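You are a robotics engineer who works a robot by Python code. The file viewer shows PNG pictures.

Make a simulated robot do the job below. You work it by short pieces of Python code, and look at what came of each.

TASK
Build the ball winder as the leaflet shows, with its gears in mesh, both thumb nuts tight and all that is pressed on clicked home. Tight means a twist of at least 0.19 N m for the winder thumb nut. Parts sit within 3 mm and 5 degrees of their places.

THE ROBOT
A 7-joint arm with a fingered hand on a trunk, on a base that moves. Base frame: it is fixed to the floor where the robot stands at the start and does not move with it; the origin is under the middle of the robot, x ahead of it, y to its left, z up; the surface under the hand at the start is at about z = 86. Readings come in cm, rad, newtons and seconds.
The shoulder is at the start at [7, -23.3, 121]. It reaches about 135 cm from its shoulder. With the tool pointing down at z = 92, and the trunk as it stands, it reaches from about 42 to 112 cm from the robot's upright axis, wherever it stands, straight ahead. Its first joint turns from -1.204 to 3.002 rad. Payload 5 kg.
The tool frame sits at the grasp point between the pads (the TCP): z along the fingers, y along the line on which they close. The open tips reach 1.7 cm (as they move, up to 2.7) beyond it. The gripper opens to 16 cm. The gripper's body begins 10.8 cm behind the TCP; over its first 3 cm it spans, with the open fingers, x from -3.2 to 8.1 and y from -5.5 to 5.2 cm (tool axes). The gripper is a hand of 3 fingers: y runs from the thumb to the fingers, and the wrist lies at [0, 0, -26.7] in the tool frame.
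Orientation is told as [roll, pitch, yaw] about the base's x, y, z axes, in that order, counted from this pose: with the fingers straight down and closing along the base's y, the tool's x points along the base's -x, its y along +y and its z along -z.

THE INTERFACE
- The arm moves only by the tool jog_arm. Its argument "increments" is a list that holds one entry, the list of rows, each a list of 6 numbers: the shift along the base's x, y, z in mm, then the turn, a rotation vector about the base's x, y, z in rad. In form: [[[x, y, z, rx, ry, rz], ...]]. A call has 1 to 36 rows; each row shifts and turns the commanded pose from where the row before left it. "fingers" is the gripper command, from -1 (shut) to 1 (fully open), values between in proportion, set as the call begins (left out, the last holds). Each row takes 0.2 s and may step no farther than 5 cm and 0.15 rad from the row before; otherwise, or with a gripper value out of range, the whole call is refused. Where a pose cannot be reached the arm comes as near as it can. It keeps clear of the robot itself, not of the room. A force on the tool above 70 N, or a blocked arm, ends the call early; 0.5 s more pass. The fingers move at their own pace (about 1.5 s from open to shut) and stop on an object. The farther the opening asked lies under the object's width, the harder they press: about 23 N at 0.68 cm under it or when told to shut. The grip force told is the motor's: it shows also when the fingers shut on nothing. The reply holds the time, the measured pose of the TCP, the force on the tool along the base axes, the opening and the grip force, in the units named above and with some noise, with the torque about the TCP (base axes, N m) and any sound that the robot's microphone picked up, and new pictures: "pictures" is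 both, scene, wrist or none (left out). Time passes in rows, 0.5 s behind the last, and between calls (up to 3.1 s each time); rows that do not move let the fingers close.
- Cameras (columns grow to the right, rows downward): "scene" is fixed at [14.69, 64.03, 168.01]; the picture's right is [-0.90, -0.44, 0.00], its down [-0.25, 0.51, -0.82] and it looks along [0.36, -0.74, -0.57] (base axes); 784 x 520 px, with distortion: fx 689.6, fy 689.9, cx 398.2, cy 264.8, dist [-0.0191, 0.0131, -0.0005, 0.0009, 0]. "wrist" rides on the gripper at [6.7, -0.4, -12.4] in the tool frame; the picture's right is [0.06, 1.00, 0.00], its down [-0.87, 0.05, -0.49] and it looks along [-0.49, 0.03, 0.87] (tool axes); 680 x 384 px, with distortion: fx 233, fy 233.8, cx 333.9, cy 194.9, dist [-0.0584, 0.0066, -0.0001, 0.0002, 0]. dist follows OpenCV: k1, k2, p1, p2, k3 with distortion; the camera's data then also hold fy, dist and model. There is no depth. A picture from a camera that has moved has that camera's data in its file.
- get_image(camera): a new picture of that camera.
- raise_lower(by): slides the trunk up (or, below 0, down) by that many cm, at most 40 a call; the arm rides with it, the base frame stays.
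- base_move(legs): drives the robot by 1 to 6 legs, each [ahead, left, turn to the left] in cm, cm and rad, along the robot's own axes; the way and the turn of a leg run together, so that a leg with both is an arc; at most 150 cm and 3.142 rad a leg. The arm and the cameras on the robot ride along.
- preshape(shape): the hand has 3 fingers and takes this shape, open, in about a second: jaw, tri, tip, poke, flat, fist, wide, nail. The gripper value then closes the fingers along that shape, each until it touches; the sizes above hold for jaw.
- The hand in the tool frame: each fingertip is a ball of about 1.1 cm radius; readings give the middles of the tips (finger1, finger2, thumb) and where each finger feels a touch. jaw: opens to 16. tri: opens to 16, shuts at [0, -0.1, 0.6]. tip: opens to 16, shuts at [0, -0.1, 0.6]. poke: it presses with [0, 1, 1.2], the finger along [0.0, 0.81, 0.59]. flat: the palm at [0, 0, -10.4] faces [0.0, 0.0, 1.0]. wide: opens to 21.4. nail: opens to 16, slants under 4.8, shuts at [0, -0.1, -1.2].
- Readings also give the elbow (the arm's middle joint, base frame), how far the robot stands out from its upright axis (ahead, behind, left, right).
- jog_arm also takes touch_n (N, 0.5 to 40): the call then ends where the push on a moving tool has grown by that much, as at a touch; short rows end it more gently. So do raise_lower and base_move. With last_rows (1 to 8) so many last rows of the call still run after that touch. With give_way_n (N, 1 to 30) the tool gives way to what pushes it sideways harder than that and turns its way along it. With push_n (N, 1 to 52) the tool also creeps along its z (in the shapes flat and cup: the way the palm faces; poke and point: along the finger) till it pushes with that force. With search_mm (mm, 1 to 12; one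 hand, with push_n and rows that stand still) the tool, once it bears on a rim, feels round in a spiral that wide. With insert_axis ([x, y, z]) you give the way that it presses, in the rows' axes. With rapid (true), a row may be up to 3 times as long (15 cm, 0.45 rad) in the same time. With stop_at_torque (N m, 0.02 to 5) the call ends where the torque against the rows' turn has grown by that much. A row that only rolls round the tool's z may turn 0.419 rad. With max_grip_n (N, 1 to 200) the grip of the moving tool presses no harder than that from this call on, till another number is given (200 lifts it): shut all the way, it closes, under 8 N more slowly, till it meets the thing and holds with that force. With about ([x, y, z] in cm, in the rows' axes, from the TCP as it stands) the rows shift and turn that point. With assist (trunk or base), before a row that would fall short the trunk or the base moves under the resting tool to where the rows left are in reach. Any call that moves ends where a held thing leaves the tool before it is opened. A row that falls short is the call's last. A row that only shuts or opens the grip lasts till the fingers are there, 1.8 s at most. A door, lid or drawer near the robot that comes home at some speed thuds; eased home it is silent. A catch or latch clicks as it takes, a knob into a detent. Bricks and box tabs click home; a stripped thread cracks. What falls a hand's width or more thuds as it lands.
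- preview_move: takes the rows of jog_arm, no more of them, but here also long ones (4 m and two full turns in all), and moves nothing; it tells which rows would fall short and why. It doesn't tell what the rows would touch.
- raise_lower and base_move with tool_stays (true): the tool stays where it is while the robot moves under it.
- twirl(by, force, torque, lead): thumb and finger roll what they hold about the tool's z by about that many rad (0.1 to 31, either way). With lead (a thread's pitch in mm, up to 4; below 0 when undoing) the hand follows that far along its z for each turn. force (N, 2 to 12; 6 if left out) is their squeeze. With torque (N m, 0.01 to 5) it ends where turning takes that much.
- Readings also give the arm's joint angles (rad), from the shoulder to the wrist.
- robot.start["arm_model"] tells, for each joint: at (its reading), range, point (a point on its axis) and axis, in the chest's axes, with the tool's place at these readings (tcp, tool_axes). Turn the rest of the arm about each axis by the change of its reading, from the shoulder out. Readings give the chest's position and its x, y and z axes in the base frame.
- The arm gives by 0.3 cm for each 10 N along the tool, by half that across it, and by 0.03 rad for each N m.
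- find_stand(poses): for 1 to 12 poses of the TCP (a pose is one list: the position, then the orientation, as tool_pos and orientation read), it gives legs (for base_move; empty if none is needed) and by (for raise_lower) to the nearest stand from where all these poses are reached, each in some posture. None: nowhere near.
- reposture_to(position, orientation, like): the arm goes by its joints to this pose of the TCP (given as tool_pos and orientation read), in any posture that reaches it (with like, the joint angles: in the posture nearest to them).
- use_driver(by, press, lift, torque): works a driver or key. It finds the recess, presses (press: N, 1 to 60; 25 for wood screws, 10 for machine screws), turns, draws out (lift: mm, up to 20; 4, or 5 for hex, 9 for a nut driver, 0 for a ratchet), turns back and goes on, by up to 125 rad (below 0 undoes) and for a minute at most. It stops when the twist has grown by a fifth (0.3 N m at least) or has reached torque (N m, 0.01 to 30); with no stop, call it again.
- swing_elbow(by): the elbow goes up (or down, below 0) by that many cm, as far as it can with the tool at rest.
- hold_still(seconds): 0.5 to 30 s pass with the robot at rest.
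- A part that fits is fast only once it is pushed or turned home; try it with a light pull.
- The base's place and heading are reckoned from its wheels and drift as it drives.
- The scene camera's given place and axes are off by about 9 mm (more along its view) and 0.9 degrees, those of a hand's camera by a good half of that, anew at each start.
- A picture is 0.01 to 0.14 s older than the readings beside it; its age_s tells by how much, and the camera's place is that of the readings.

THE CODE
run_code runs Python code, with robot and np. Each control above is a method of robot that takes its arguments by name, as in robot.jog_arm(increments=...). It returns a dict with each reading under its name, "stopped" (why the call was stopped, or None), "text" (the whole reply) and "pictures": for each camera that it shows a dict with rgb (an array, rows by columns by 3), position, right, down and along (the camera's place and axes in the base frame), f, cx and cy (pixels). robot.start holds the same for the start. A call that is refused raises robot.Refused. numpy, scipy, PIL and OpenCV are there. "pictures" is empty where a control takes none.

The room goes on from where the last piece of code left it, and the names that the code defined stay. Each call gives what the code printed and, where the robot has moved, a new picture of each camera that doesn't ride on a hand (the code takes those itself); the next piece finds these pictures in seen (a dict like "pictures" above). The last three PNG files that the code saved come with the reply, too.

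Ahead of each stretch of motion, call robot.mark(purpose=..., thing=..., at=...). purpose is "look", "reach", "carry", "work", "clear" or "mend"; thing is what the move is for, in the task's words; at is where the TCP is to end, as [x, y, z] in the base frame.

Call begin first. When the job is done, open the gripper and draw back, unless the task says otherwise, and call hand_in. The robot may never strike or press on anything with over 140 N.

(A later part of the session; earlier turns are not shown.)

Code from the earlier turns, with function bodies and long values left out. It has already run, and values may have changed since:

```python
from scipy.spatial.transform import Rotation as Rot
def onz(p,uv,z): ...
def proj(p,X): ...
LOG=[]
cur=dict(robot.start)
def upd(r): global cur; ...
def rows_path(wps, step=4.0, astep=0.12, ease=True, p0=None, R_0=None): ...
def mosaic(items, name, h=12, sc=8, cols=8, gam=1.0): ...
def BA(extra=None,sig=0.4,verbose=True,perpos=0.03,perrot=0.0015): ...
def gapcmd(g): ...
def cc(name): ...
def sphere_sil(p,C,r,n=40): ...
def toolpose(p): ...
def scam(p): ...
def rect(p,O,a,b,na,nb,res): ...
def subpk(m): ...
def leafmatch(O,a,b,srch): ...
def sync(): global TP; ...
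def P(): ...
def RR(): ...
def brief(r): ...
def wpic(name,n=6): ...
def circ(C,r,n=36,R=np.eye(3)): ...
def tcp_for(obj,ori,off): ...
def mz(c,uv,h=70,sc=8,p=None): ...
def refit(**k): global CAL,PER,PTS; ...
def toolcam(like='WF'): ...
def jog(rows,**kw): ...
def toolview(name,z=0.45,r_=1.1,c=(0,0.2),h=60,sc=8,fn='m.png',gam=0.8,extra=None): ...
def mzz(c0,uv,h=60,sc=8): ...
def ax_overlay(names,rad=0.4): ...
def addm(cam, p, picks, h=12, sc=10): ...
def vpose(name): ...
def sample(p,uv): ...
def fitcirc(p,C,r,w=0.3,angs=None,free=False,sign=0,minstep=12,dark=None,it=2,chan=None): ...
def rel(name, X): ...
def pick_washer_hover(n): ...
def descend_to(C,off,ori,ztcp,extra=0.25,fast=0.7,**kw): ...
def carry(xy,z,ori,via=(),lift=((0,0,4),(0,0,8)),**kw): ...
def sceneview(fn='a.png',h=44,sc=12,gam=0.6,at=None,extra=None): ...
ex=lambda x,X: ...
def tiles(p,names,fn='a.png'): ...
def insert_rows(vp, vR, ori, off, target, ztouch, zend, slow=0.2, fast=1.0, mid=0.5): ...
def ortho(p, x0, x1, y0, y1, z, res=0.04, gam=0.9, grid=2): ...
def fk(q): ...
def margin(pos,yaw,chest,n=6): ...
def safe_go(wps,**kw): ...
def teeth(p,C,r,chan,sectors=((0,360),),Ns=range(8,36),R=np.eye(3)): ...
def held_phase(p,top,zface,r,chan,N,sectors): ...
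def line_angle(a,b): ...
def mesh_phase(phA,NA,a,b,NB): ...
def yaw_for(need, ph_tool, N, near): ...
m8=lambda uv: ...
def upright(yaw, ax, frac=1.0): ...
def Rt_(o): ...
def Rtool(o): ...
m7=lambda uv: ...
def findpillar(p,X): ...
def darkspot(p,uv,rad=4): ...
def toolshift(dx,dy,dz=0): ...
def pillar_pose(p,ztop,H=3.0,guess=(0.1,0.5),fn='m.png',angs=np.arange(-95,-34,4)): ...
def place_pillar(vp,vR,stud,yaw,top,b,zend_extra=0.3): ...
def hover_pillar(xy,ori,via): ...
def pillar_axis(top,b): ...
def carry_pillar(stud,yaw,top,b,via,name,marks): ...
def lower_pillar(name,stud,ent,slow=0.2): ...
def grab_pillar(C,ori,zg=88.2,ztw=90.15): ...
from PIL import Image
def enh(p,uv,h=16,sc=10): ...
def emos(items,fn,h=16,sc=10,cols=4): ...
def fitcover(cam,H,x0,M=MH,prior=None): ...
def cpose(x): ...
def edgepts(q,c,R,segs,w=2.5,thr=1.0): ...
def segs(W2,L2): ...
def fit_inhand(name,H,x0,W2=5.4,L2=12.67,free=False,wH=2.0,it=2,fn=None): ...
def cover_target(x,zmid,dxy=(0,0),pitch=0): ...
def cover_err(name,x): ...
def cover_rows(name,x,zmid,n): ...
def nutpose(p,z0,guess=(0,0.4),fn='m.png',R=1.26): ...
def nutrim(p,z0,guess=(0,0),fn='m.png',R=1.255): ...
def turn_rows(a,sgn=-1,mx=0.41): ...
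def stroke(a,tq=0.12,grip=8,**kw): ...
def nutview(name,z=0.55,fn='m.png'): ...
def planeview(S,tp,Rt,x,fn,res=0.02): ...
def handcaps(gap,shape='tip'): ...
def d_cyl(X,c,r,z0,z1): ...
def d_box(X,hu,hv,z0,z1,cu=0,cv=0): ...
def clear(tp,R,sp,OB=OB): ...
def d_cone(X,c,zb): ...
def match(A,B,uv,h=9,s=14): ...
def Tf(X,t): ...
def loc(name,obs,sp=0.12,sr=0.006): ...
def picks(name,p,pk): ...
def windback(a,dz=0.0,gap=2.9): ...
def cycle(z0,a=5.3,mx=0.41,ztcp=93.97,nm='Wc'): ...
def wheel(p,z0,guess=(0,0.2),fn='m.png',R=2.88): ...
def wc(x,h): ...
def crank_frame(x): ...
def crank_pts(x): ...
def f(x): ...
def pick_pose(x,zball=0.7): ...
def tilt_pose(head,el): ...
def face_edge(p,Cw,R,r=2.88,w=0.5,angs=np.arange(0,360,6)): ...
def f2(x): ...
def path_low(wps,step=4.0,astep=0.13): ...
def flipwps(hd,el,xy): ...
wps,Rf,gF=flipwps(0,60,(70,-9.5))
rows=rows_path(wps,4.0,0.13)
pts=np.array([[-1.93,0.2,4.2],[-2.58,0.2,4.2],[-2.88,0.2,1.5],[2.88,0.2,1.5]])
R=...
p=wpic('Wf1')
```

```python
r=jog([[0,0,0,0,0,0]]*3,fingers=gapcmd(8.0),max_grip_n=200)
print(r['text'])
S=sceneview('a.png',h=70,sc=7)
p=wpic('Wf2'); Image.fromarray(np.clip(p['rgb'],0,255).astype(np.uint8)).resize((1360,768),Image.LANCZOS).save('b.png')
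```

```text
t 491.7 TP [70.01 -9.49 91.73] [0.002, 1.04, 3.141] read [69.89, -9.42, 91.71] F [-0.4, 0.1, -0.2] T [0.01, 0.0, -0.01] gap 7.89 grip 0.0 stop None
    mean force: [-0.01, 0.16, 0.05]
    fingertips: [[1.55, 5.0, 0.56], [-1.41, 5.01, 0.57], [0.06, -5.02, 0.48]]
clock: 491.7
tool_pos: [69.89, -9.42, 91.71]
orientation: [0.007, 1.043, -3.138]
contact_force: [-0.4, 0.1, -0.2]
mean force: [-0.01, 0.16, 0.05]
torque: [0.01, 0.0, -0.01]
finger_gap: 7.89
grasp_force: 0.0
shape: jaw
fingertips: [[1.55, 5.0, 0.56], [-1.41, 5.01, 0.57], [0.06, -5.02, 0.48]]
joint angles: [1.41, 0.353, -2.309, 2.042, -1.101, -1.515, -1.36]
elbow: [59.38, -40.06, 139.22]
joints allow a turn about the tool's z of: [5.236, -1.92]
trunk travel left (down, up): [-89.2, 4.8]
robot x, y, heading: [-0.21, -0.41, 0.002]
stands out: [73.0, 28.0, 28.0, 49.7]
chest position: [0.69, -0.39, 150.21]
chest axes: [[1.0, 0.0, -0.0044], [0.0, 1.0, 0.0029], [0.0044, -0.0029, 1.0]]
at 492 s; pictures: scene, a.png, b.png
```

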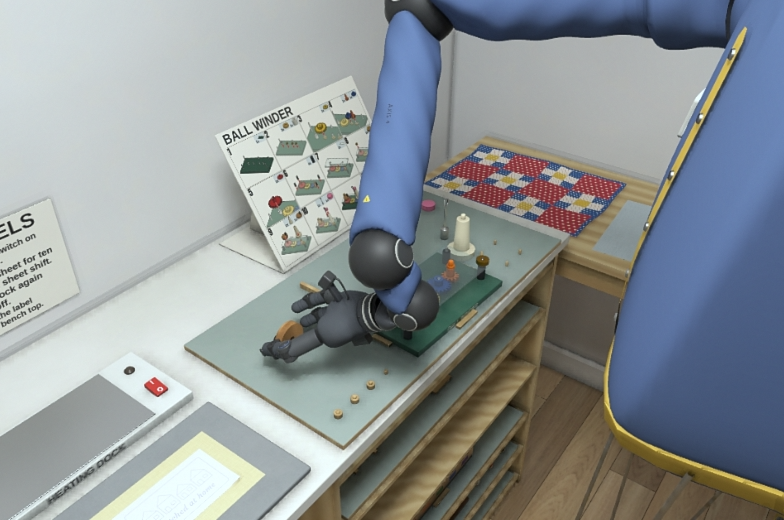

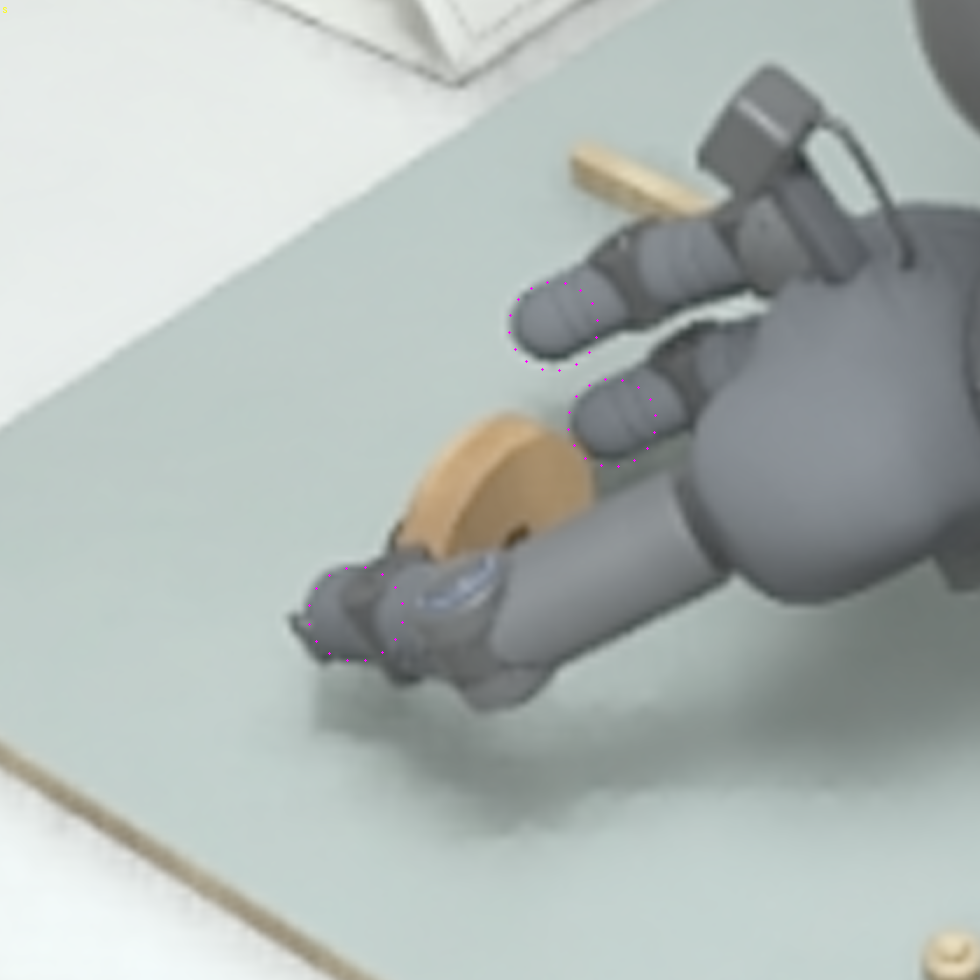

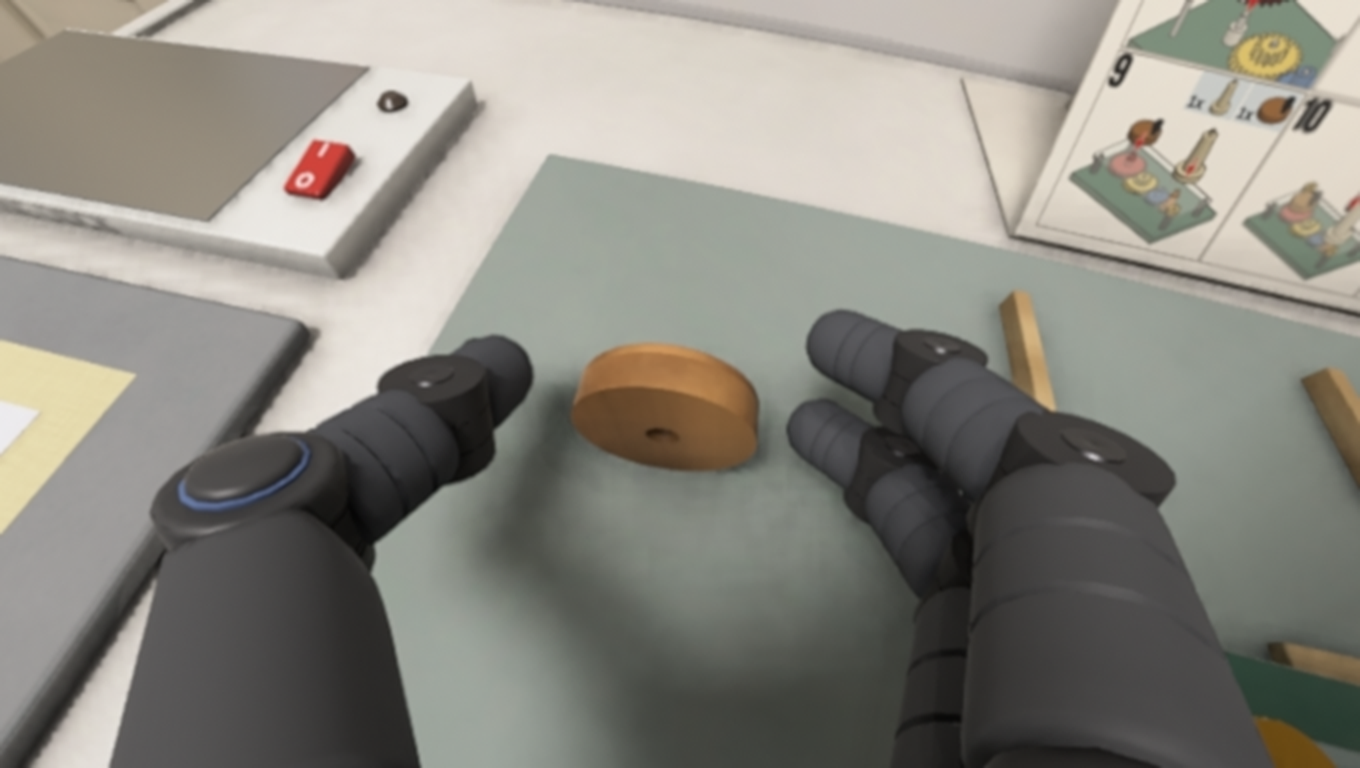

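```python
from scipy.optimize import least_squares
p=cc('Wf2')
b=onz(p,np.array([331,217.3]),87.2+2.88); print('bore',b)
def wheelpts(x,th=0):
    h=np.array([np.cos(x[2]),np.sin(x[2]),0]); l=np.array([-h[1],h[0],0]); a=np.linspace(0,2*np.pi,48,endpoint=False)
    return np.array([x[0],x[1],87.2+2.88])+th*h+2.88*(np.cos(a)[:,None]*l+np.sin(a)[:,None]*np.array([0,0,1.]))
x=np.array([b[0],b[1],np.radians(-12)])
mosaic([(p,proj(p,b)[0],'w',np.vstack([proj(p,wheelpts(x)),proj(p,wheelpts(x,1.4))])),(S,proj(S,b)[0],'s',np.vstack([proj(S,wheelpts(x)),proj(S,wheelpts(x,1.4))]))],'a.png',h=60,sc=6,gam=0.8)
```

```text
bore [69.33 -9.58 90.08]
at 492 s; pictures: a.png
```

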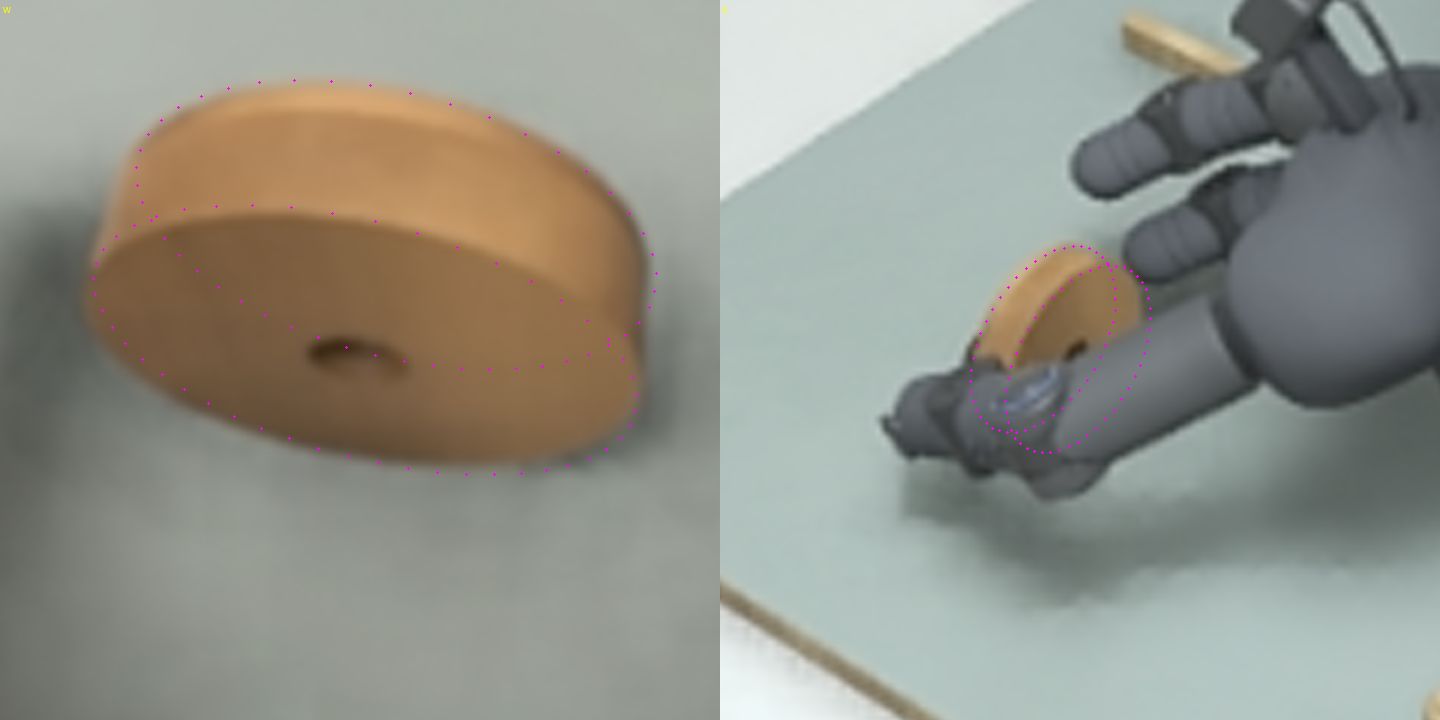

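```python
hd=np.radians(-13); h=np.array([np.cos(hd),np.sin(hd),0]); l=np.array([-h[1],h[0],0]); b0=np.array([69.35,-9.55,0])
ori=[0,0,np.pi+hd]; th=np.array([0.06,-5.02,0.48])
t1=tcp_for(b0+h*3.5+[0,0,93.3],ori,th); t2=tcp_for(b0-h*0.1+[0,0,93.3],ori,th); print(t1,t2)
wps=[(P()+[1.2,-0.3,1.8],tilt_pose(np.radians(-4),np.radians(38))),(t1+l*3.0+[0,0,0.3],tilt_pose(np.radians(-11),np.radians(8))),(t1,ori)]
rows=rows_path(wps,3.0,0.13); p_=P().copy(); R=RR().copy(); W=np.vstack([wheelpts([69.35,-9.55,hd],t) for t in (0,0.7,1.4)]); hc=handcaps(7.9)
for r in rows:
    p_=p_+np.array(r[:3])/10; R=Rot.from_rotvec(r[3:]).as_matrix()@R; hw=p_+hc[:,:3]@R.T
    print(p_.round(1),(np.linalg.norm(hw[:,None]-W[None],axis=2)-hc[:,3:4]).min().round(2))
rows2=[list(-h*6)+[0,0,0]]*6
print(robot.preview_move(increments=[rows+rows2])['text'])
```

```text
[ 71.57 -15.22  93.78] [ 68.06 -14.41  93.78]
[70.2 -9.5 92. ] 0.92
[70.5 -9.6 92.5] 1.06
[70.9 -9.7 93.1] 1.27
[71.3 -9.9 93.6] 1.61
[ 71.5 -10.5  93.7] 1.65
[ 71.7 -11.   93.8] 1.45
[ 72.  -11.6  93.9] 1.38
[ 72.2 -12.2  94.1] 1.45
[ 71.8 -14.2  93.9] 0.95
[ 71.6 -15.2  93.8] 0.92
every row is in reach
fingertips at the last pose, as now bent (base frame): [[68.3, -19.7, 93.2], [65.4, -19.0, 93.2], [69.1, -9.5, 93.3]]
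at 492 s; pictures: scene
```

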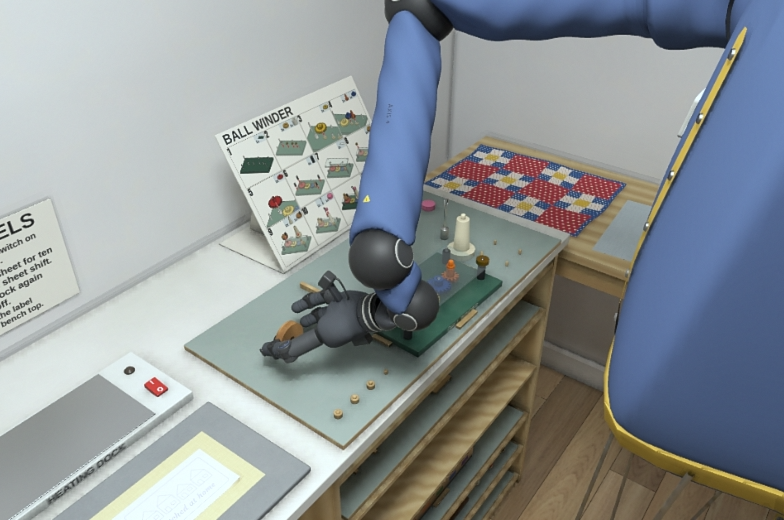

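```python
robot.mark(purpose='mend',thing='crank',at=[float(x) for x in t2])
r=jog(rows)
p=wpic('Wf3')
S=sceneview('a.png',h=70,sc=7,at=np.array([70,-10,91]))
b=np.array([69.35,-9.55,90.08])
mosaic([(p,proj(p,b)[0],'w',np.vstack([proj(p,wheelpts([69.35,-9.55,hd])),proj(p,wheelpts([69.35,-9.55,hd],1.4))]))],'b.png',h=90,sc=5,gam=0.8)
print(p['tp'],p['tp']+p['Rt']@p['tips'][2])
```

```text
t 494.8 TP [ 71.33 -15.17  93.83] [-0.007, 0.007, 2.919] read [71.34, -15.24, 93.83] F [0.6, 0.5, -1.4] T [0.01, 0.01, 0.03] gap 7.93 grip 0.1 stop None
    fingertips: [[1.55, 5.0, 0.56], [-1.41, 5.01, 0.57], [-0.04, -5.16, 0.47]]
[ 71.33 -15.17  93.83] [ 72.43 -10.13  93.4 ]
at 495 s; pictures: scene, a.png, b.png
```

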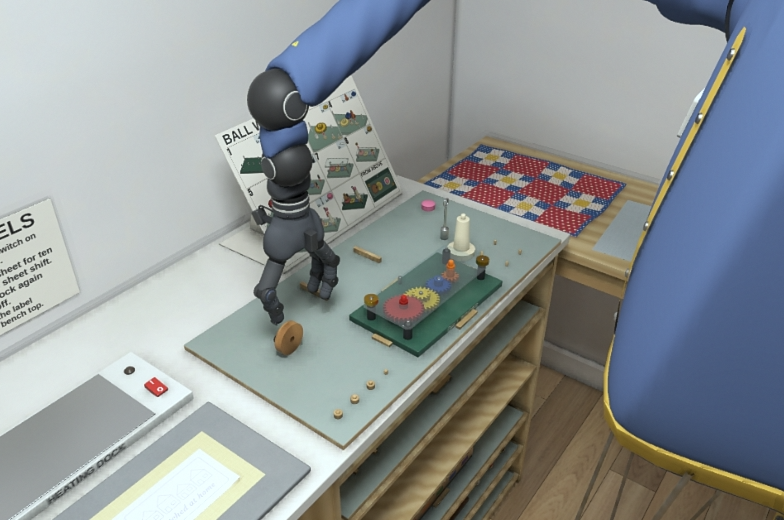

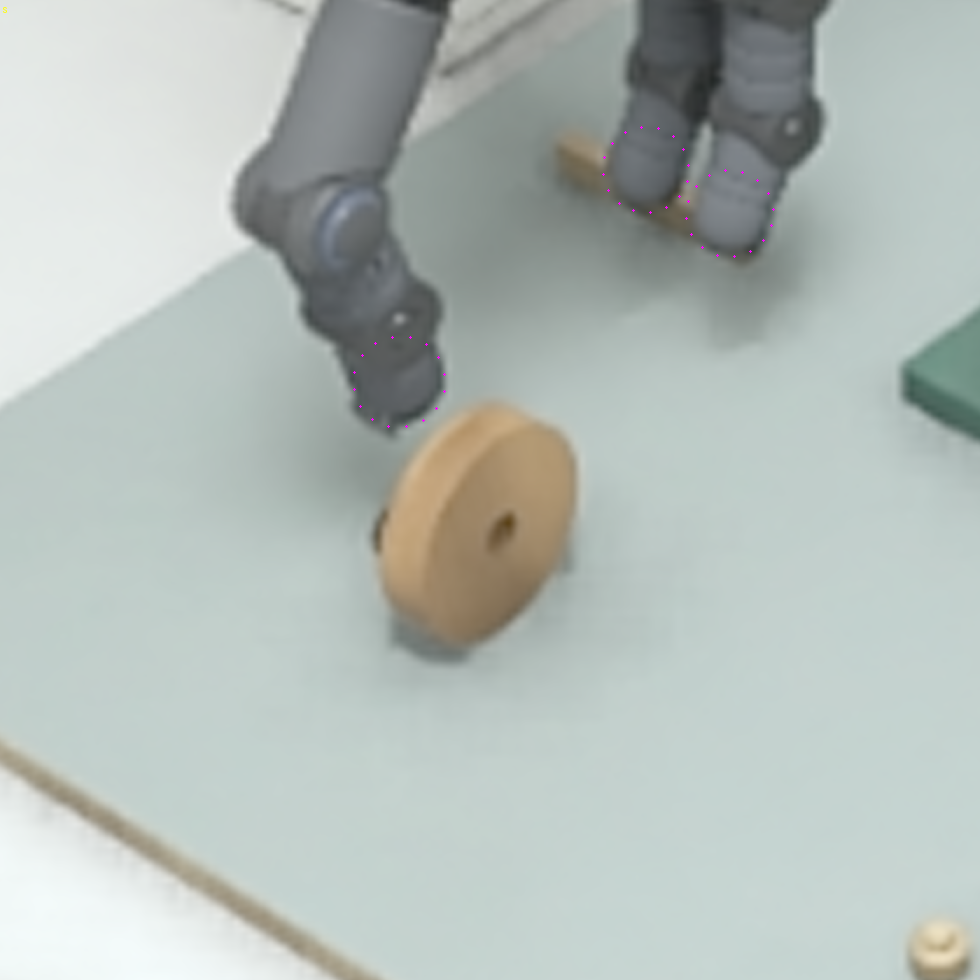

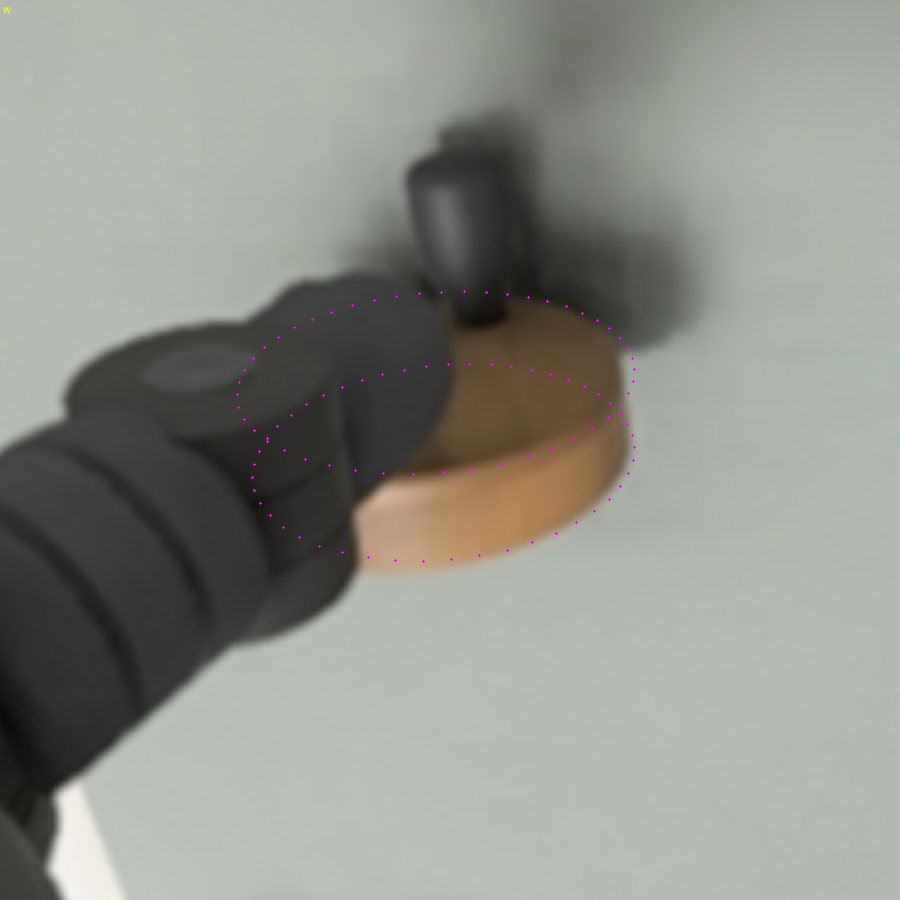

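```python
rows=[list(-h*5+[0,0,-1.5])+[0,0,0]]+[list(-h*5)+[0,0,0]]*6
r=jog(rows)
print(r['text'][-300:])
p=wpic('Wf4')
S=sceneview('a.png',h=70,sc=7,at=np.array([68,-10,90]))
Image.fromarray(np.clip(p['rgb'],0,255).astype(np.uint8)).resize((1360,768),Image.LANCZOS).save('b.png')
```

```text
t 497.1 TP [ 68.03 -14.36  93.78] [-0.001, 0.001, 2.919] read [67.87, -14.5, 93.6] F [0.3, 0.0, 0.8] T [0.01, 0.01, 0.02] gap 7.93 grip 0.0 stop None
    fingertips: [[1.55, 5.0, 0.56], [-1.41, 5.01, 0.57], [-0.04, -5.16, 0.47]]
8]
joints allow a turn about the tool's z of: [4.712, -1.396]
trunk travel left (down, up): [-89.2, 4.8]
robot x, y, heading: [-0.21, -0.41, 0.002]
stands out: [77.0, 28.0, 28.0, 60.1]
chest position: [0.74, -0.47, 150.21]
chest axes: [[1.0, 0.0, -0.0048], [0.0, 1.0, 0.0036], [0.0048, -0.0036, 1.0]]
at 497 s; pictures: scene, a.png, b.png
```

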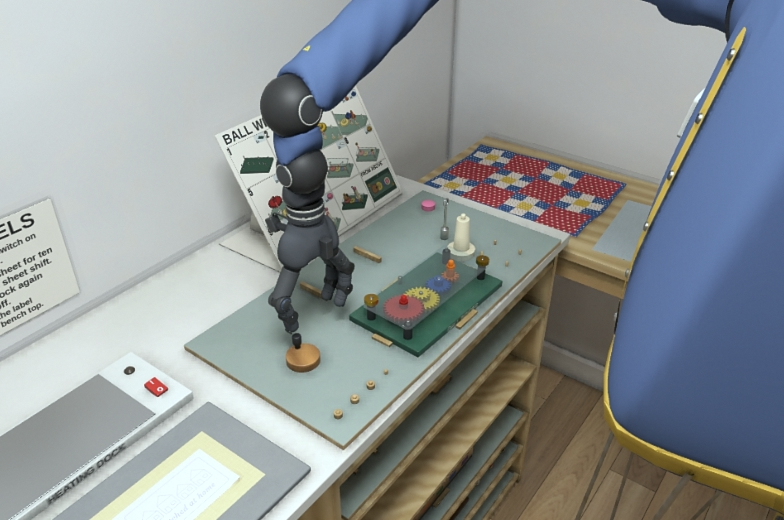

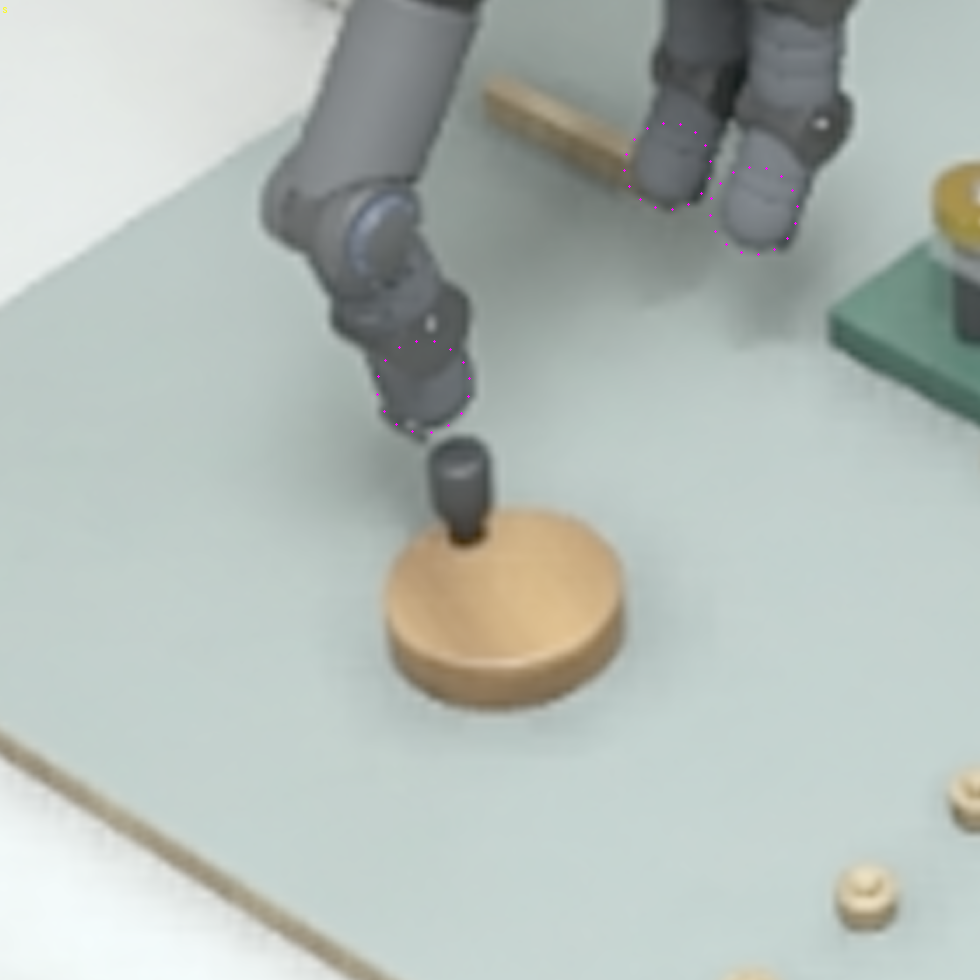

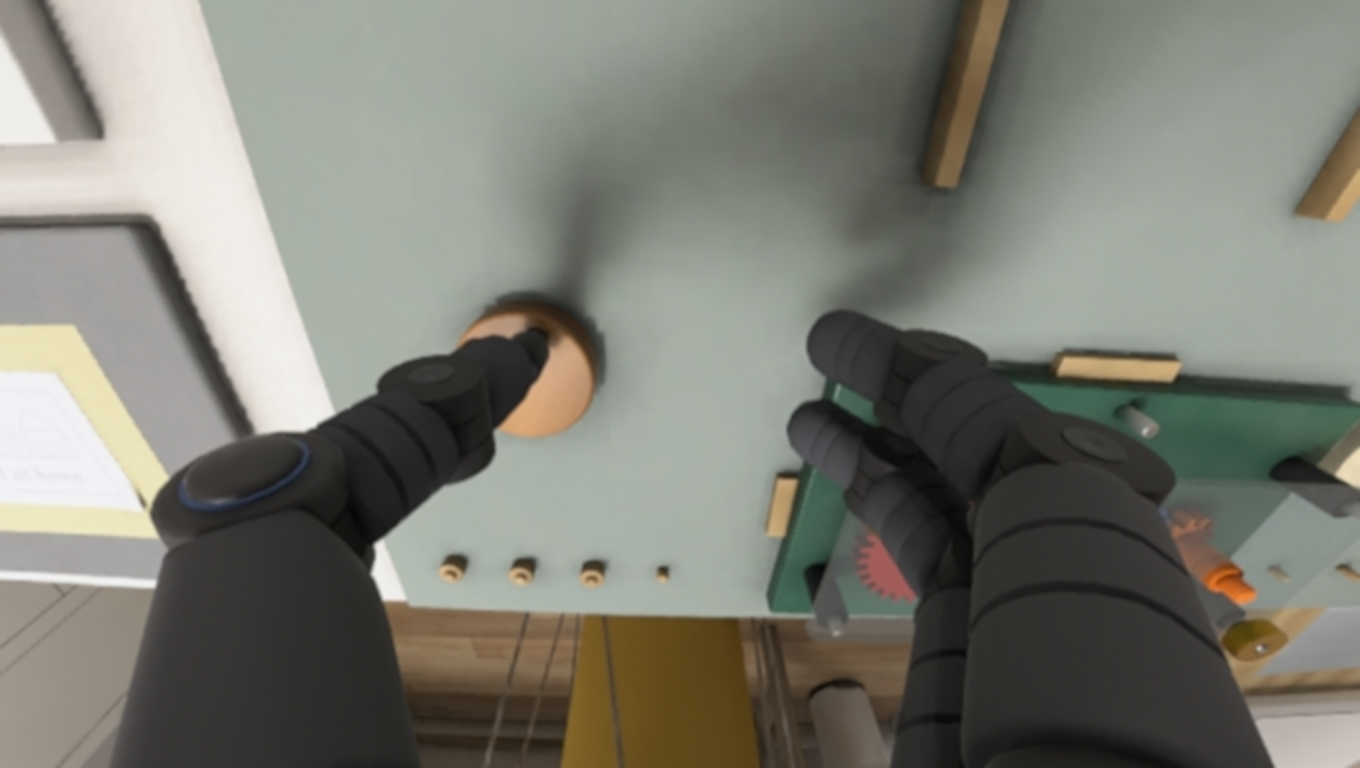

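```python
p=cc('Wf4')
C,r_,pts,e=fitcirc(p,[66.5,-8.9,88.4],2.88,free=False,w=0.5,minstep=15,chan=(1,0,-1),sign=-1,it=3,angs=np.radians(np.arange(120,290,4)))
print(C,r_,len(pts),e)
Cs,_,pts2,e2=fitcirc(S,[66.5,-8.9,88.4],2.88,free=False,w=0.5,minstep=10,chan=(1,0,-1),sign=-1,it=3,angs=np.radians(np.arange(200,330,4)))
print(Cs,len(pts2),e2)
k=C+1.93*h; k[2]=91.35
mosaic([(p,proj(p,C)[0],'w',np.vstack([proj(p,circ(C,2.88,36)),proj(p,circ(k,0.65,12))])),(S,proj(S,C)[0],'s',np.vstack([proj(S,circ(C,2.88,36)),proj(S,circ(k,0.65,12))]))],'a.png',h=50,sc=7,gam=0.8)
print(type(LOG),len(LOG))
for e in LOG[-22:]:
    if isinstance(e,dict): print({k:e.get(k) for k in ('clock','tool_pos','contact_force','mean force','finger_gap','grasp_force','stopped','sound','fingertips') if k in e})
    else: print(str(e)[:400])
```

```text
[66.41 -8.18 88.4 ] 2.88 38 0.016950997384120647
[66.82 -8.56 88.4 ] 29 0.022090578193461496
<class 'list'> 191
{'clock': 442.6, 'tool_pos': [60.84, -22.25, 91.95], 'contact_force': [0.6, -0.6, -0.6], 'finger_gap': 2.91, 'grasp_force': 0.0, 'stopped': None, 'fingertips': [[1.45, 2.45, -1.15], [-1.47, 2.53, -1.13], [-0.02, -2.58, -1.3]]}
{'clock': 444.4, 'tool_pos': [60.83, -22.23, 91.94], 'contact_force': [-0.7, -0.7, -0.3], 'mean force': [-0.29, 0.35, 0.0], 'finger_gap': 1.16, 'grasp_force': 18.2, 'stopped': None, 'fingertips': [[1.46, 1.47, -1.16], [-1.47, 1.39, -1.11], [0.0, -1.85, -1.38]]}
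{'clock': 450.1, 'tool_pos': [60.62, -22.52, 91.9], 'contact_force': [-2.4, -0.3, 1.6], 'finger_gap': 1.02, 'grasp_force': 18.3, 'stopped': 'stopped in row 18: the torque grew by the amount asked; the commanded pose is now the measured one', 'fingertips': [[1.48, 1.13, -1.2], [-1.54, 1.43, -1.15], [0.0, -1.85, -1.38]]}
{'clock': 452.2, 'tool_pos': [60.65, -21.99, 95.47], 'contact_force': [0.3, -0.2, 0.2], 'finger_gap': 2.98, 'grasp_force': 0.0, 'stopped': None, 'fingertips': [[1.5, 2.48, -1.19], [-1.55, 2.46, -1.18], [-0.04, -2.65, -1.27]]}
{'clock': 453.1, 'tool_pos': [60.6, -22.09, 95.57], 'contact_force': [0.5, 1.1, 0.4], 'finger_gap': 15.91, 'grasp_force': 0.0, 'stopped': None, 'fingertips': [[1.55, 8.87, 0.76], [-1.5, 8.92, 0.74], [0.04, -8.79, 0.63]]}
{'clock': 454.9, 'tool_pos': [61.61, -10.91, 93.61], 'contact_force': [-0.4, -0.1, -0.6], 'finger_gap': 7.15, 'grasp_force': 1.6, 'stopped': None, 'fingertips': [[1.55, 4.35, 0.65], [-1.53, 4.44, 0.66], [-0.04, -5.08, 0.46]]}
{'clock': 457.9, 'tool_pos': [61.88, -10.79, 89.18], 'contact_force': [0.0, 0.1, 3.5], 'finger_gap': 6.66, 'grasp_force': 0.1, 'stopped': "stopped in row 8: the force on the tool changed by as much as was asked; the commanded pose now lies on the row's line, as far along as the tool got", 'fingertips': [[1.55, 4.35, 0.65], [-1.44, 4.29, 0.55], [0.02, -4.6, 0.52]]}
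{'clock': 459.4, 'tool_pos': [61.86, -10.81, 89.21], 'contact_force': [0.4, 1.0, 2.6], 'mean force': [0.38, 1.08, 2.2], 'finger_gap': 5.16, 'grasp_force': 9.5, 'stopped': None, 'fingertips': [[1.47, 3.63, 0.65], [-1.51, 3.54, 0.73], [0.04, -3.89, 0.58]]}
{'clock': 460.3, 'tool_pos': [61.71, -10.97, 90.25], 'contact_force': [-1.0, 0.3, 0.0], 'finger_gap': 5.03, 'grasp_force': 8.9, 'stopped': None, 'fingertips': [[1.52, 3.46, 0.64], [-1.5, 3.46, 0.68], [0.11, -3.69, 0.55]]}
{'clock': 465.6, 'tool_pos': [55.58, -25.0, 96.26], 'contact_force': [1.2, -0.2, 0.0], 'finger_gap': 5.03, 'grasp_force': 9.0, 'stopped': None, 'fingertips': [[1.52, 3.46, 0.64], [-1.5, 3.46, 0.68], [0.11, -3.69, 0.55]]}
{'clock': 469.0, 'tool_pos': [55.8, -25.06, 94.18], 'contact_force': [-0.3, -1.0, 0.9], 'finger_gap': 5.02, 'grasp_force': 8.5, 'stopped': "stopped in row 13: the force on the tool changed by as much as was asked; the commanded pose now lies on the row's line, as far along as the tool got", 'fingertips': [[1.52, 3.46, 0.64], [-1.5, 3.46, 0.68], [0.01, -3.63, 0.48]]}
{'clock': 471.2, 'tool_pos': [55.74, -24.88, 93.3], 'contact_force': [-0.2, 2.2, 17.2], 'mean force': [-1.36, 0.03, 11.94], 'finger_gap': 1.88, 'grasp_force': 20.2, 'stopped': None, 'fingertips': [[1.48, 1.32, 0.17], [-1.48, 0.69, 0.11], [0.02, -1.1, 0.03]]}
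{'clock': 473.9, 'tool_pos': [55.25, -25.01, 94.3], 'contact_force': [-0.6, -0.7, 0.9], 'finger_gap': 0.04, 'grasp_force': 5.0, 'stopped': 'stopped in row 7: the held thing left the tool; the commanded pose is now the measured one', 'fingertips': [[1.49, 0.75, 0.57], [-1.49, 0.52, 0.43], [0.06, -0.83, 0.31]]}
{'clock': 478.1, 'tool_pos': [72.8, -33.98, 94.0], 'contact_force': [0.1, 0.8, -0.4], 'finger_gap': 6.93, 'grasp_force': 0.2, 'stopped': None, 'fingertips': [[1.46, 4.52, 0.44], [-1.49, 4.46, 0.58], [0.1, -4.77, 0.46]]}
{'clock': 481.4, 'tool_pos': [71.03, -32.12, 90.08], 'contact_force': [0.4, 0.6, -0.1], 'finger_gap': 6.93, 'grasp_force': 0.1, 'stopped': None, 'fingertips': [[1.46, 4.52, 0.44], [-1.49, 4.46, 0.58], [0.1, -4.77, 0.46]]}
{'clock': 483.1, 'tool_pos': [71.03, -32.11, 90.07], 'contact_force': [-0.8, -0.9, -0.4], 'mean force': [0.08, -0.19, 0.18], 'finger_gap': 4.73, 'grasp_force': 8.0, 'stopped': None, 'fingertips': [[1.44, 3.38, 0.63], [-1.46, 3.53, 0.61], [0.04, -3.46, 0.49]]}
{'clock': 484.1, 'tool_pos': [71.07, -32.23, 91.29], 'contact_force': [-0.1, 0.0, 0.2], 'finger_gap': 4.7, 'grasp_force': 8.3, 'stopped': None, 'fingertips': [[1.44, 3.38, 0.63], [-1.58, 3.52, 0.69], [0.04, -3.46, 0.49]]}
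{'clock': 488.0, 'tool_pos': [69.97, -9.45, 92.31], 'contact_force': [0.4, 0.1, -0.1], 'finger_gap': 4.7, 'grasp_force': 7.7, 'stopped': None, 'fingertips': [[1.44, 3.38, 0.63], [-1.58, 3.52, 0.69], [0.04, -3.46, 0.49]]}
{'clock': 489.4, 'tool_pos': [69.88, -9.61, 91.69], 'contact_force': [-0.2, 0.3, -0.7], 'finger_gap': 4.7, 'grasp_force': 8.2, 'stopped': "stopped in row 5: the force on the tool changed by as much as was asked; the commanded pose now lies on the row's line, as far along as the tool got", 'fingertips': [[1.44, 3.38, 0.63], [-1.58, 3.52, 0.69], [0.04, -3.46, 0.49]]}
{'clock': 491.7, 'tool_pos': [69.89, -9.42, 91.71], 'contact_force': [-0.4, 0.1, -0.2], 'mean force': [-0.01, 0.16, 0.05], 'finger_gap': 7.89, 'grasp_force': 0.0, 'stopped': None, 'fingertips': [[1.55, 5.0, 0.56], [-1.41, 5.01, 0.57], [0.06, -5.02, 0.48]]}
{'clock': 494.8, 'tool_pos': [71.34, -15.24, 93.83], 'contact_force': [0.6, 0.5, -1.4], 'finger_gap': 7.93, 'grasp_force': 0.1, 'stopped': None, 'fingertips': [[1.55, 5.0, 0.56], [-1.41, 5.01, 0.57], [-0.04, -5.16, 0.47]]}
{'clock': 497.1, 'tool_pos': [67.87, -14.5, 93.6], 'contact_force': [0.3, 0.0, 0.8], 'finger_gap': 7.93, 'grasp_force': 0.0, 'stopped': None, 'fingertips': [[1.55, 5.0, 0.56], [-1.41, 5.01, 0.57], [-0.04, -5.16, 0.47]]}
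at 497 s; pictures: a.png
```

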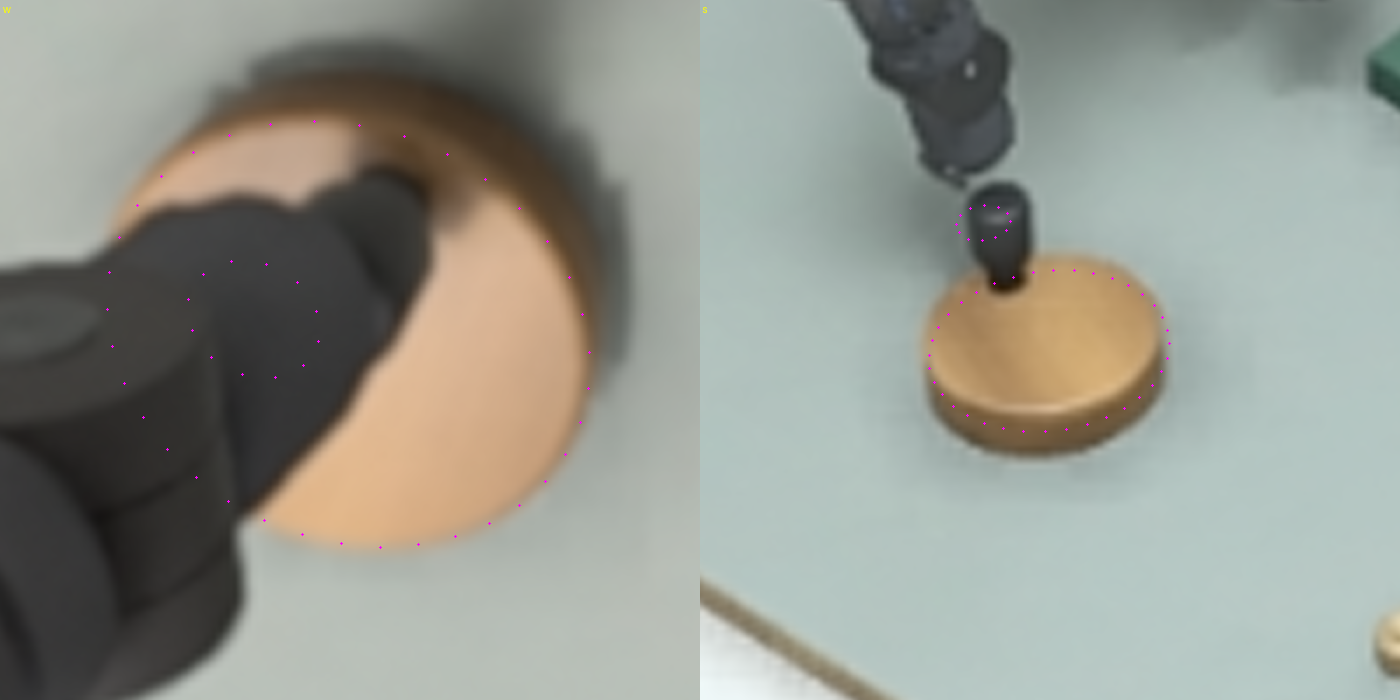

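```python
uv0=proj(p,C)[0]
kb=onz(p,uv0+(np.array([420,200])-350)/7,88.62); print('knob base',kb,np.degrees(np.arctan2(*(kb-C)[[1,0]])),np.linalg.norm((kb-C)[:2]))
uvs=proj(S,C)[0]
kb2=onz(S,uvs+(np.array([305,282])-350)/7,88.62); c2=onz(S,uvs+(np.array([343,333])-350)/7,88.62); print(kb2,c2,np.degrees(np.arctan2(*(kb2-c2)[[1,0]])),np.linalg.norm((kb2-c2)[:2]))
```

```text
knob base [68.23 -9.65 88.62] -38.93594491115606 2.3362677816979365
[68.56 -9.59 88.62] [66.73 -8.42 88.62] -32.65796152886197 2.172813576580702
at 497 s; pictures: none, as the robot has not moved
```

```python
ori=[0,0,np.radians(145)]; off=[0,0.2,0]
g=tcp_for([66.41,-8.18,89.15],ori,off)
robot.mark(purpose='mend',thing='crank',at=[float(x) for x in g])
r=safe_go([((P()+g)/2*[1,1,0]+[0,0,94.1],[0,0,np.radians(156)]),(g*[1,1,0]+[0,0,92.4],ori)],step=3.0,fingers=gapcmd(6.7))
p=wpic('Wh')
C,r_,pts,e=fitcirc(p,[66.41,-8.18,88.45],2.88,free=False,w=0.5,minstep=15,chan=(1,0,-1),sign=-1,it=3,angs=np.radians(np.arange(145-75,145+76,4)))
print(C,r_,len(pts),e, 'in tool',p['Rt'].T@(C-p['tp']))
k=C+1.93*np.array([np.cos(np.radians(-35)),np.sin(np.radians(-35)),0]); k[2]=91.35
mosaic([(p,proj(p,C)[0],'w',np.vstack([proj(p,circ(C,2.88,36)),proj(p,circ(k,0.65,12)),proj(p,pts)]))],'a.png',h=90,sc=5,gam=0.8)
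```

```text
t 498.6 TP [66.53 -8.06 92.42] [-0.003, 0.002, 2.526] read [66.42, -8.09, 92.35] F [0.0, 0.5, 0.5] T [-0.02, -0.01, 0.0] gap 6.68 grip 0.1 stop None
    fingertips: [[1.54, 4.4, 0.67], [-1.45, 4.39, 0.56], [0.07, -4.6, 0.47]]
[66.38 -8.19 88.45] 2.88 38 0.008123737419810206 in tool [-0.05  0.2   3.97]
at 499 s; pictures: scene, a.png
```

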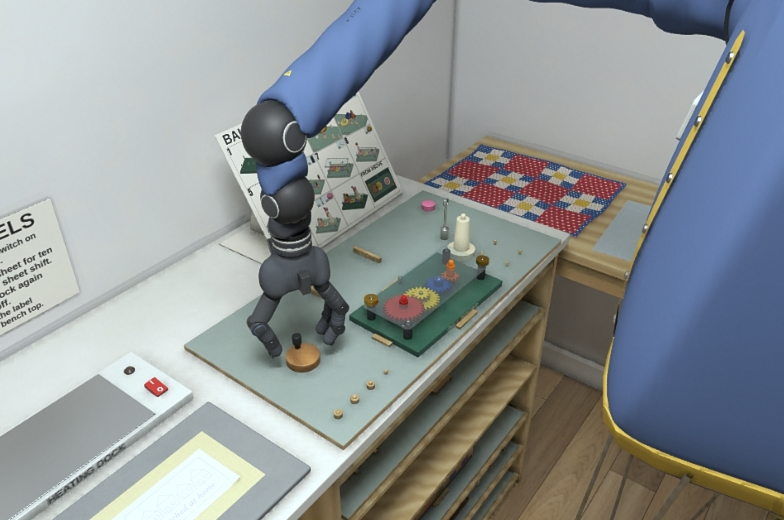

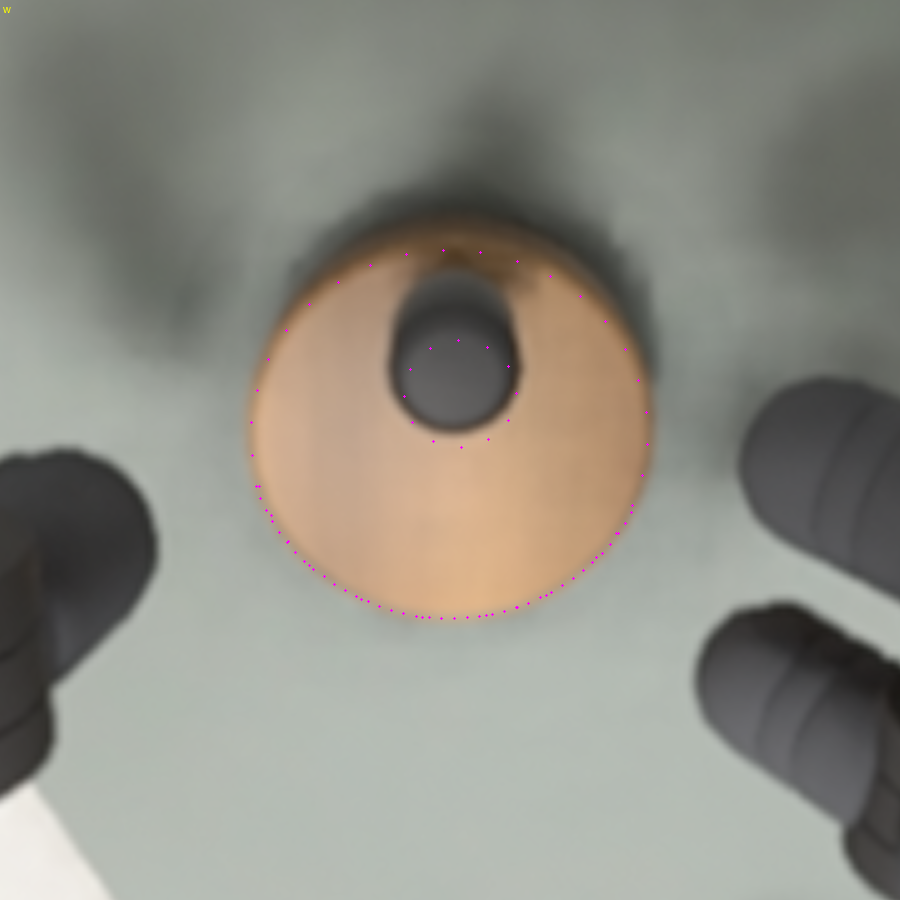

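```python
r=descend_to(C,[0,0.2],ori,89.15,extra=0.2,fast=0.8,touch_n=3)
r=jog([[0,0,0,0,0,0]]*2,fingers=-1,max_grip_n=9)
r=jog([[0,0,5,0,0,0],[0,0,8,0,0,0]])
p=wpic('Wg'); Cw=wheel(p,0.55,fn='a.png')
```

```text
t 501.0 TP [66.51 -7.88 89.07] [0.007, -0.004, 2.537] read [66.56, -8.05, 89.04] F [-0.1, 0.1, 0.7] T [-0.02, 0.02, -0.06] gap 6.72 grip 0.1 stop stopped in row 7: the force on the tool changed by as much as was asked; the commanded pose now lies on the row's line, as far along as the tool got
    fingertips: [[1.54, 4.4, 0.67], [-1.45, 4.39, 0.56], [-0.05, -4.52, 0.45]]
    touch: [-, [-1.19, 4.51, 1.94], -]
    stopped in row 7: the force on the tool changed by as much as was asked; the commanded pose now lies on the row's line, as far along as the tool got
t 502.1 TP [66.53 -7.9  89.1 ] [0.006, -0.003, 2.538] read [66.58, -8.06, 89.07] F [-0.7, -1.1, 2.7] T [-0.05, 0.1, 0.04] gap 5.27 grip 0.0 stop None
    mean force: [-0.75, -0.71, 1.78]
    fingertips: [[1.43, 3.89, 0.6], [-1.48, 3.6, 0.72], [0.06, -3.8, 0.44]]
    touch: [-, [-1.31, 3.44, 1.73], [0.24, -3.61, 1.27]]
t 503.0 TP [66.63 -7.94 90.47] [0.003, -0.003, 2.536] read [66.57, -8.21, 90.28] F [-0.3, -0.4, 0.3] T [0.01, 0.0, 0.03] gap 3.96 grip 0.1 stop None
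    fingertips: [[1.46, 3.09, 0.52], [-1.46, 2.64, 0.47], [0.02, -2.86, 0.35]]
Traceback (most recent call last):
  File "code193", line 4, in <module>
    p=wpic('Wg'); Cw=wheel(p,0.55,fn='a.png')
                     ~~~~~^^^^^^^^^^^^^^^^^^^
  File "code165", line 6, in wheel
    C,r_,pts,e=fitcirc(q,[guess[0],guess[1],z0],R,free=True,w=0.35,minstep=20,chan=(1,0,-1),sign=-1,it=3,angs=np.radians(np.r_[np.arange(76,288,4)]))
               ~~~~~~~^^^^^^^^^^^^^^^^^^^^^^^^^^^^^^^^^^^^^^^^^^^^^^^^^^^^^^^^^^^^^^^^^^^^^^^^^^^^^^^^^^^^^^^^^^^^^^^^^^^^^^^^^^^^^^^^^^^^^^^^^^^^^^^
  File "code27", line 20, in fitcirc
    s=least_squares(lambda x:np.hypot(*(pts[:,:2]-x[:2]).T)-(x[2] if free else r),[C[0],C[1],r][:3 if free else 2],loss='cauchy',f_scale=0.03)
  File "code27", line 20, in <lambda>
    s=least_squares(lambda x:np.hypot(*(pts[:,:2]-x[:2]).T)-(x[2] if free else r),[C[0],C[1],r][:3 if free else 2],loss='cauchy',f_scale=0.03)
                                        ~~~^^^^^^
IndexError: too many indices for array: array is 1-dimensional, but 2 were indexed
at 503 s; pictures: scene
```

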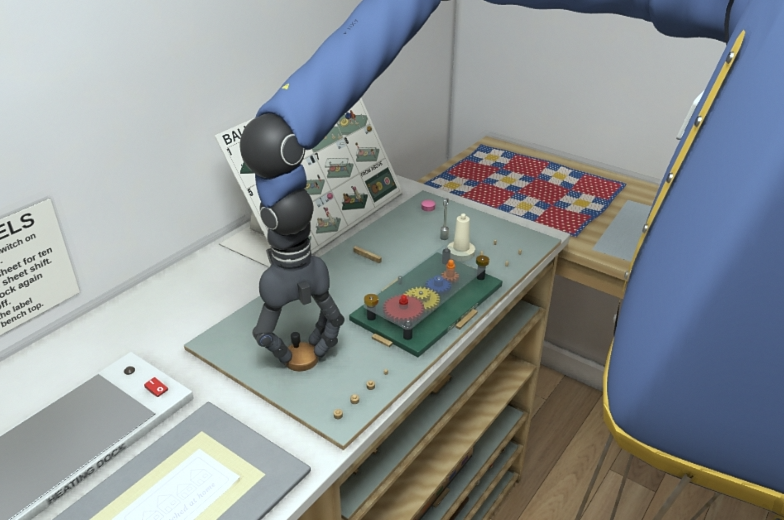

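```python
p=cc('Wg')
r=upd(robot.get_image(camera='wrist')) if False else None
C2,r_,pts,e=fitcirc(p,[66.41,-8.18,88.45],2.88,free=False,w=0.5,minstep=15,chan=(1,0,-1),sign=-1,it=3,angs=np.radians(np.arange(145-55,145+56,4)))
print(C2,r_,len(pts),e, 'in tool',p['Rt'].T@(C2-p['tp']))
mosaic([(p,proj(p,C2)[0],'w',np.vstack([proj(p,circ(C2,2.88,36)),proj(p,pts)]))],'a.png',h=90,sc=5,gam=0.8)
S=sceneview('b.png',h=50,sc=9)
print(cur['text'])
```

```text
[66.9  -8.21 88.45] 2.88 24 0.0035210733122430504 in tool [0.37 0.07 1.99]
clock: 503.0
tool_pos: [66.57, -8.21, 90.28]
orientation: [0.005, -0.002, 2.537]
contact_force: [-0.3, -0.4, 0.3]
torque: [0.01, 0.0, 0.03]
finger_gap: 3.96
grasp_force: 0.1
shape: jaw
fingertips: [[1.46, 3.09, 0.52], [-1.46, 2.64, 0.47], [0.02, -2.86, 0.35]]
joint angles: [1.515, 0.459, -2.019, 1.838, -1.127, -0.171, -1.187]
elbow: [58.76, -45.26, 145.81]
joints allow a turn about the tool's z of: [4.189, -1.92]
trunk travel left (down, up): [-89.0, 5.0]
robot x, y, heading: [-0.21, -0.41, 0.002]
stands out: [74.8, 28.0, 28.0, 54.7]
chest position: [0.62, -0.46, 149.92]
chest axes: [[1.0, 0.0001, -0.0047], [0.0, 1.0, 0.0031], [0.0047, -0.0031, 1.0]]
at 503 s; pictures: a.png, b.png
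```

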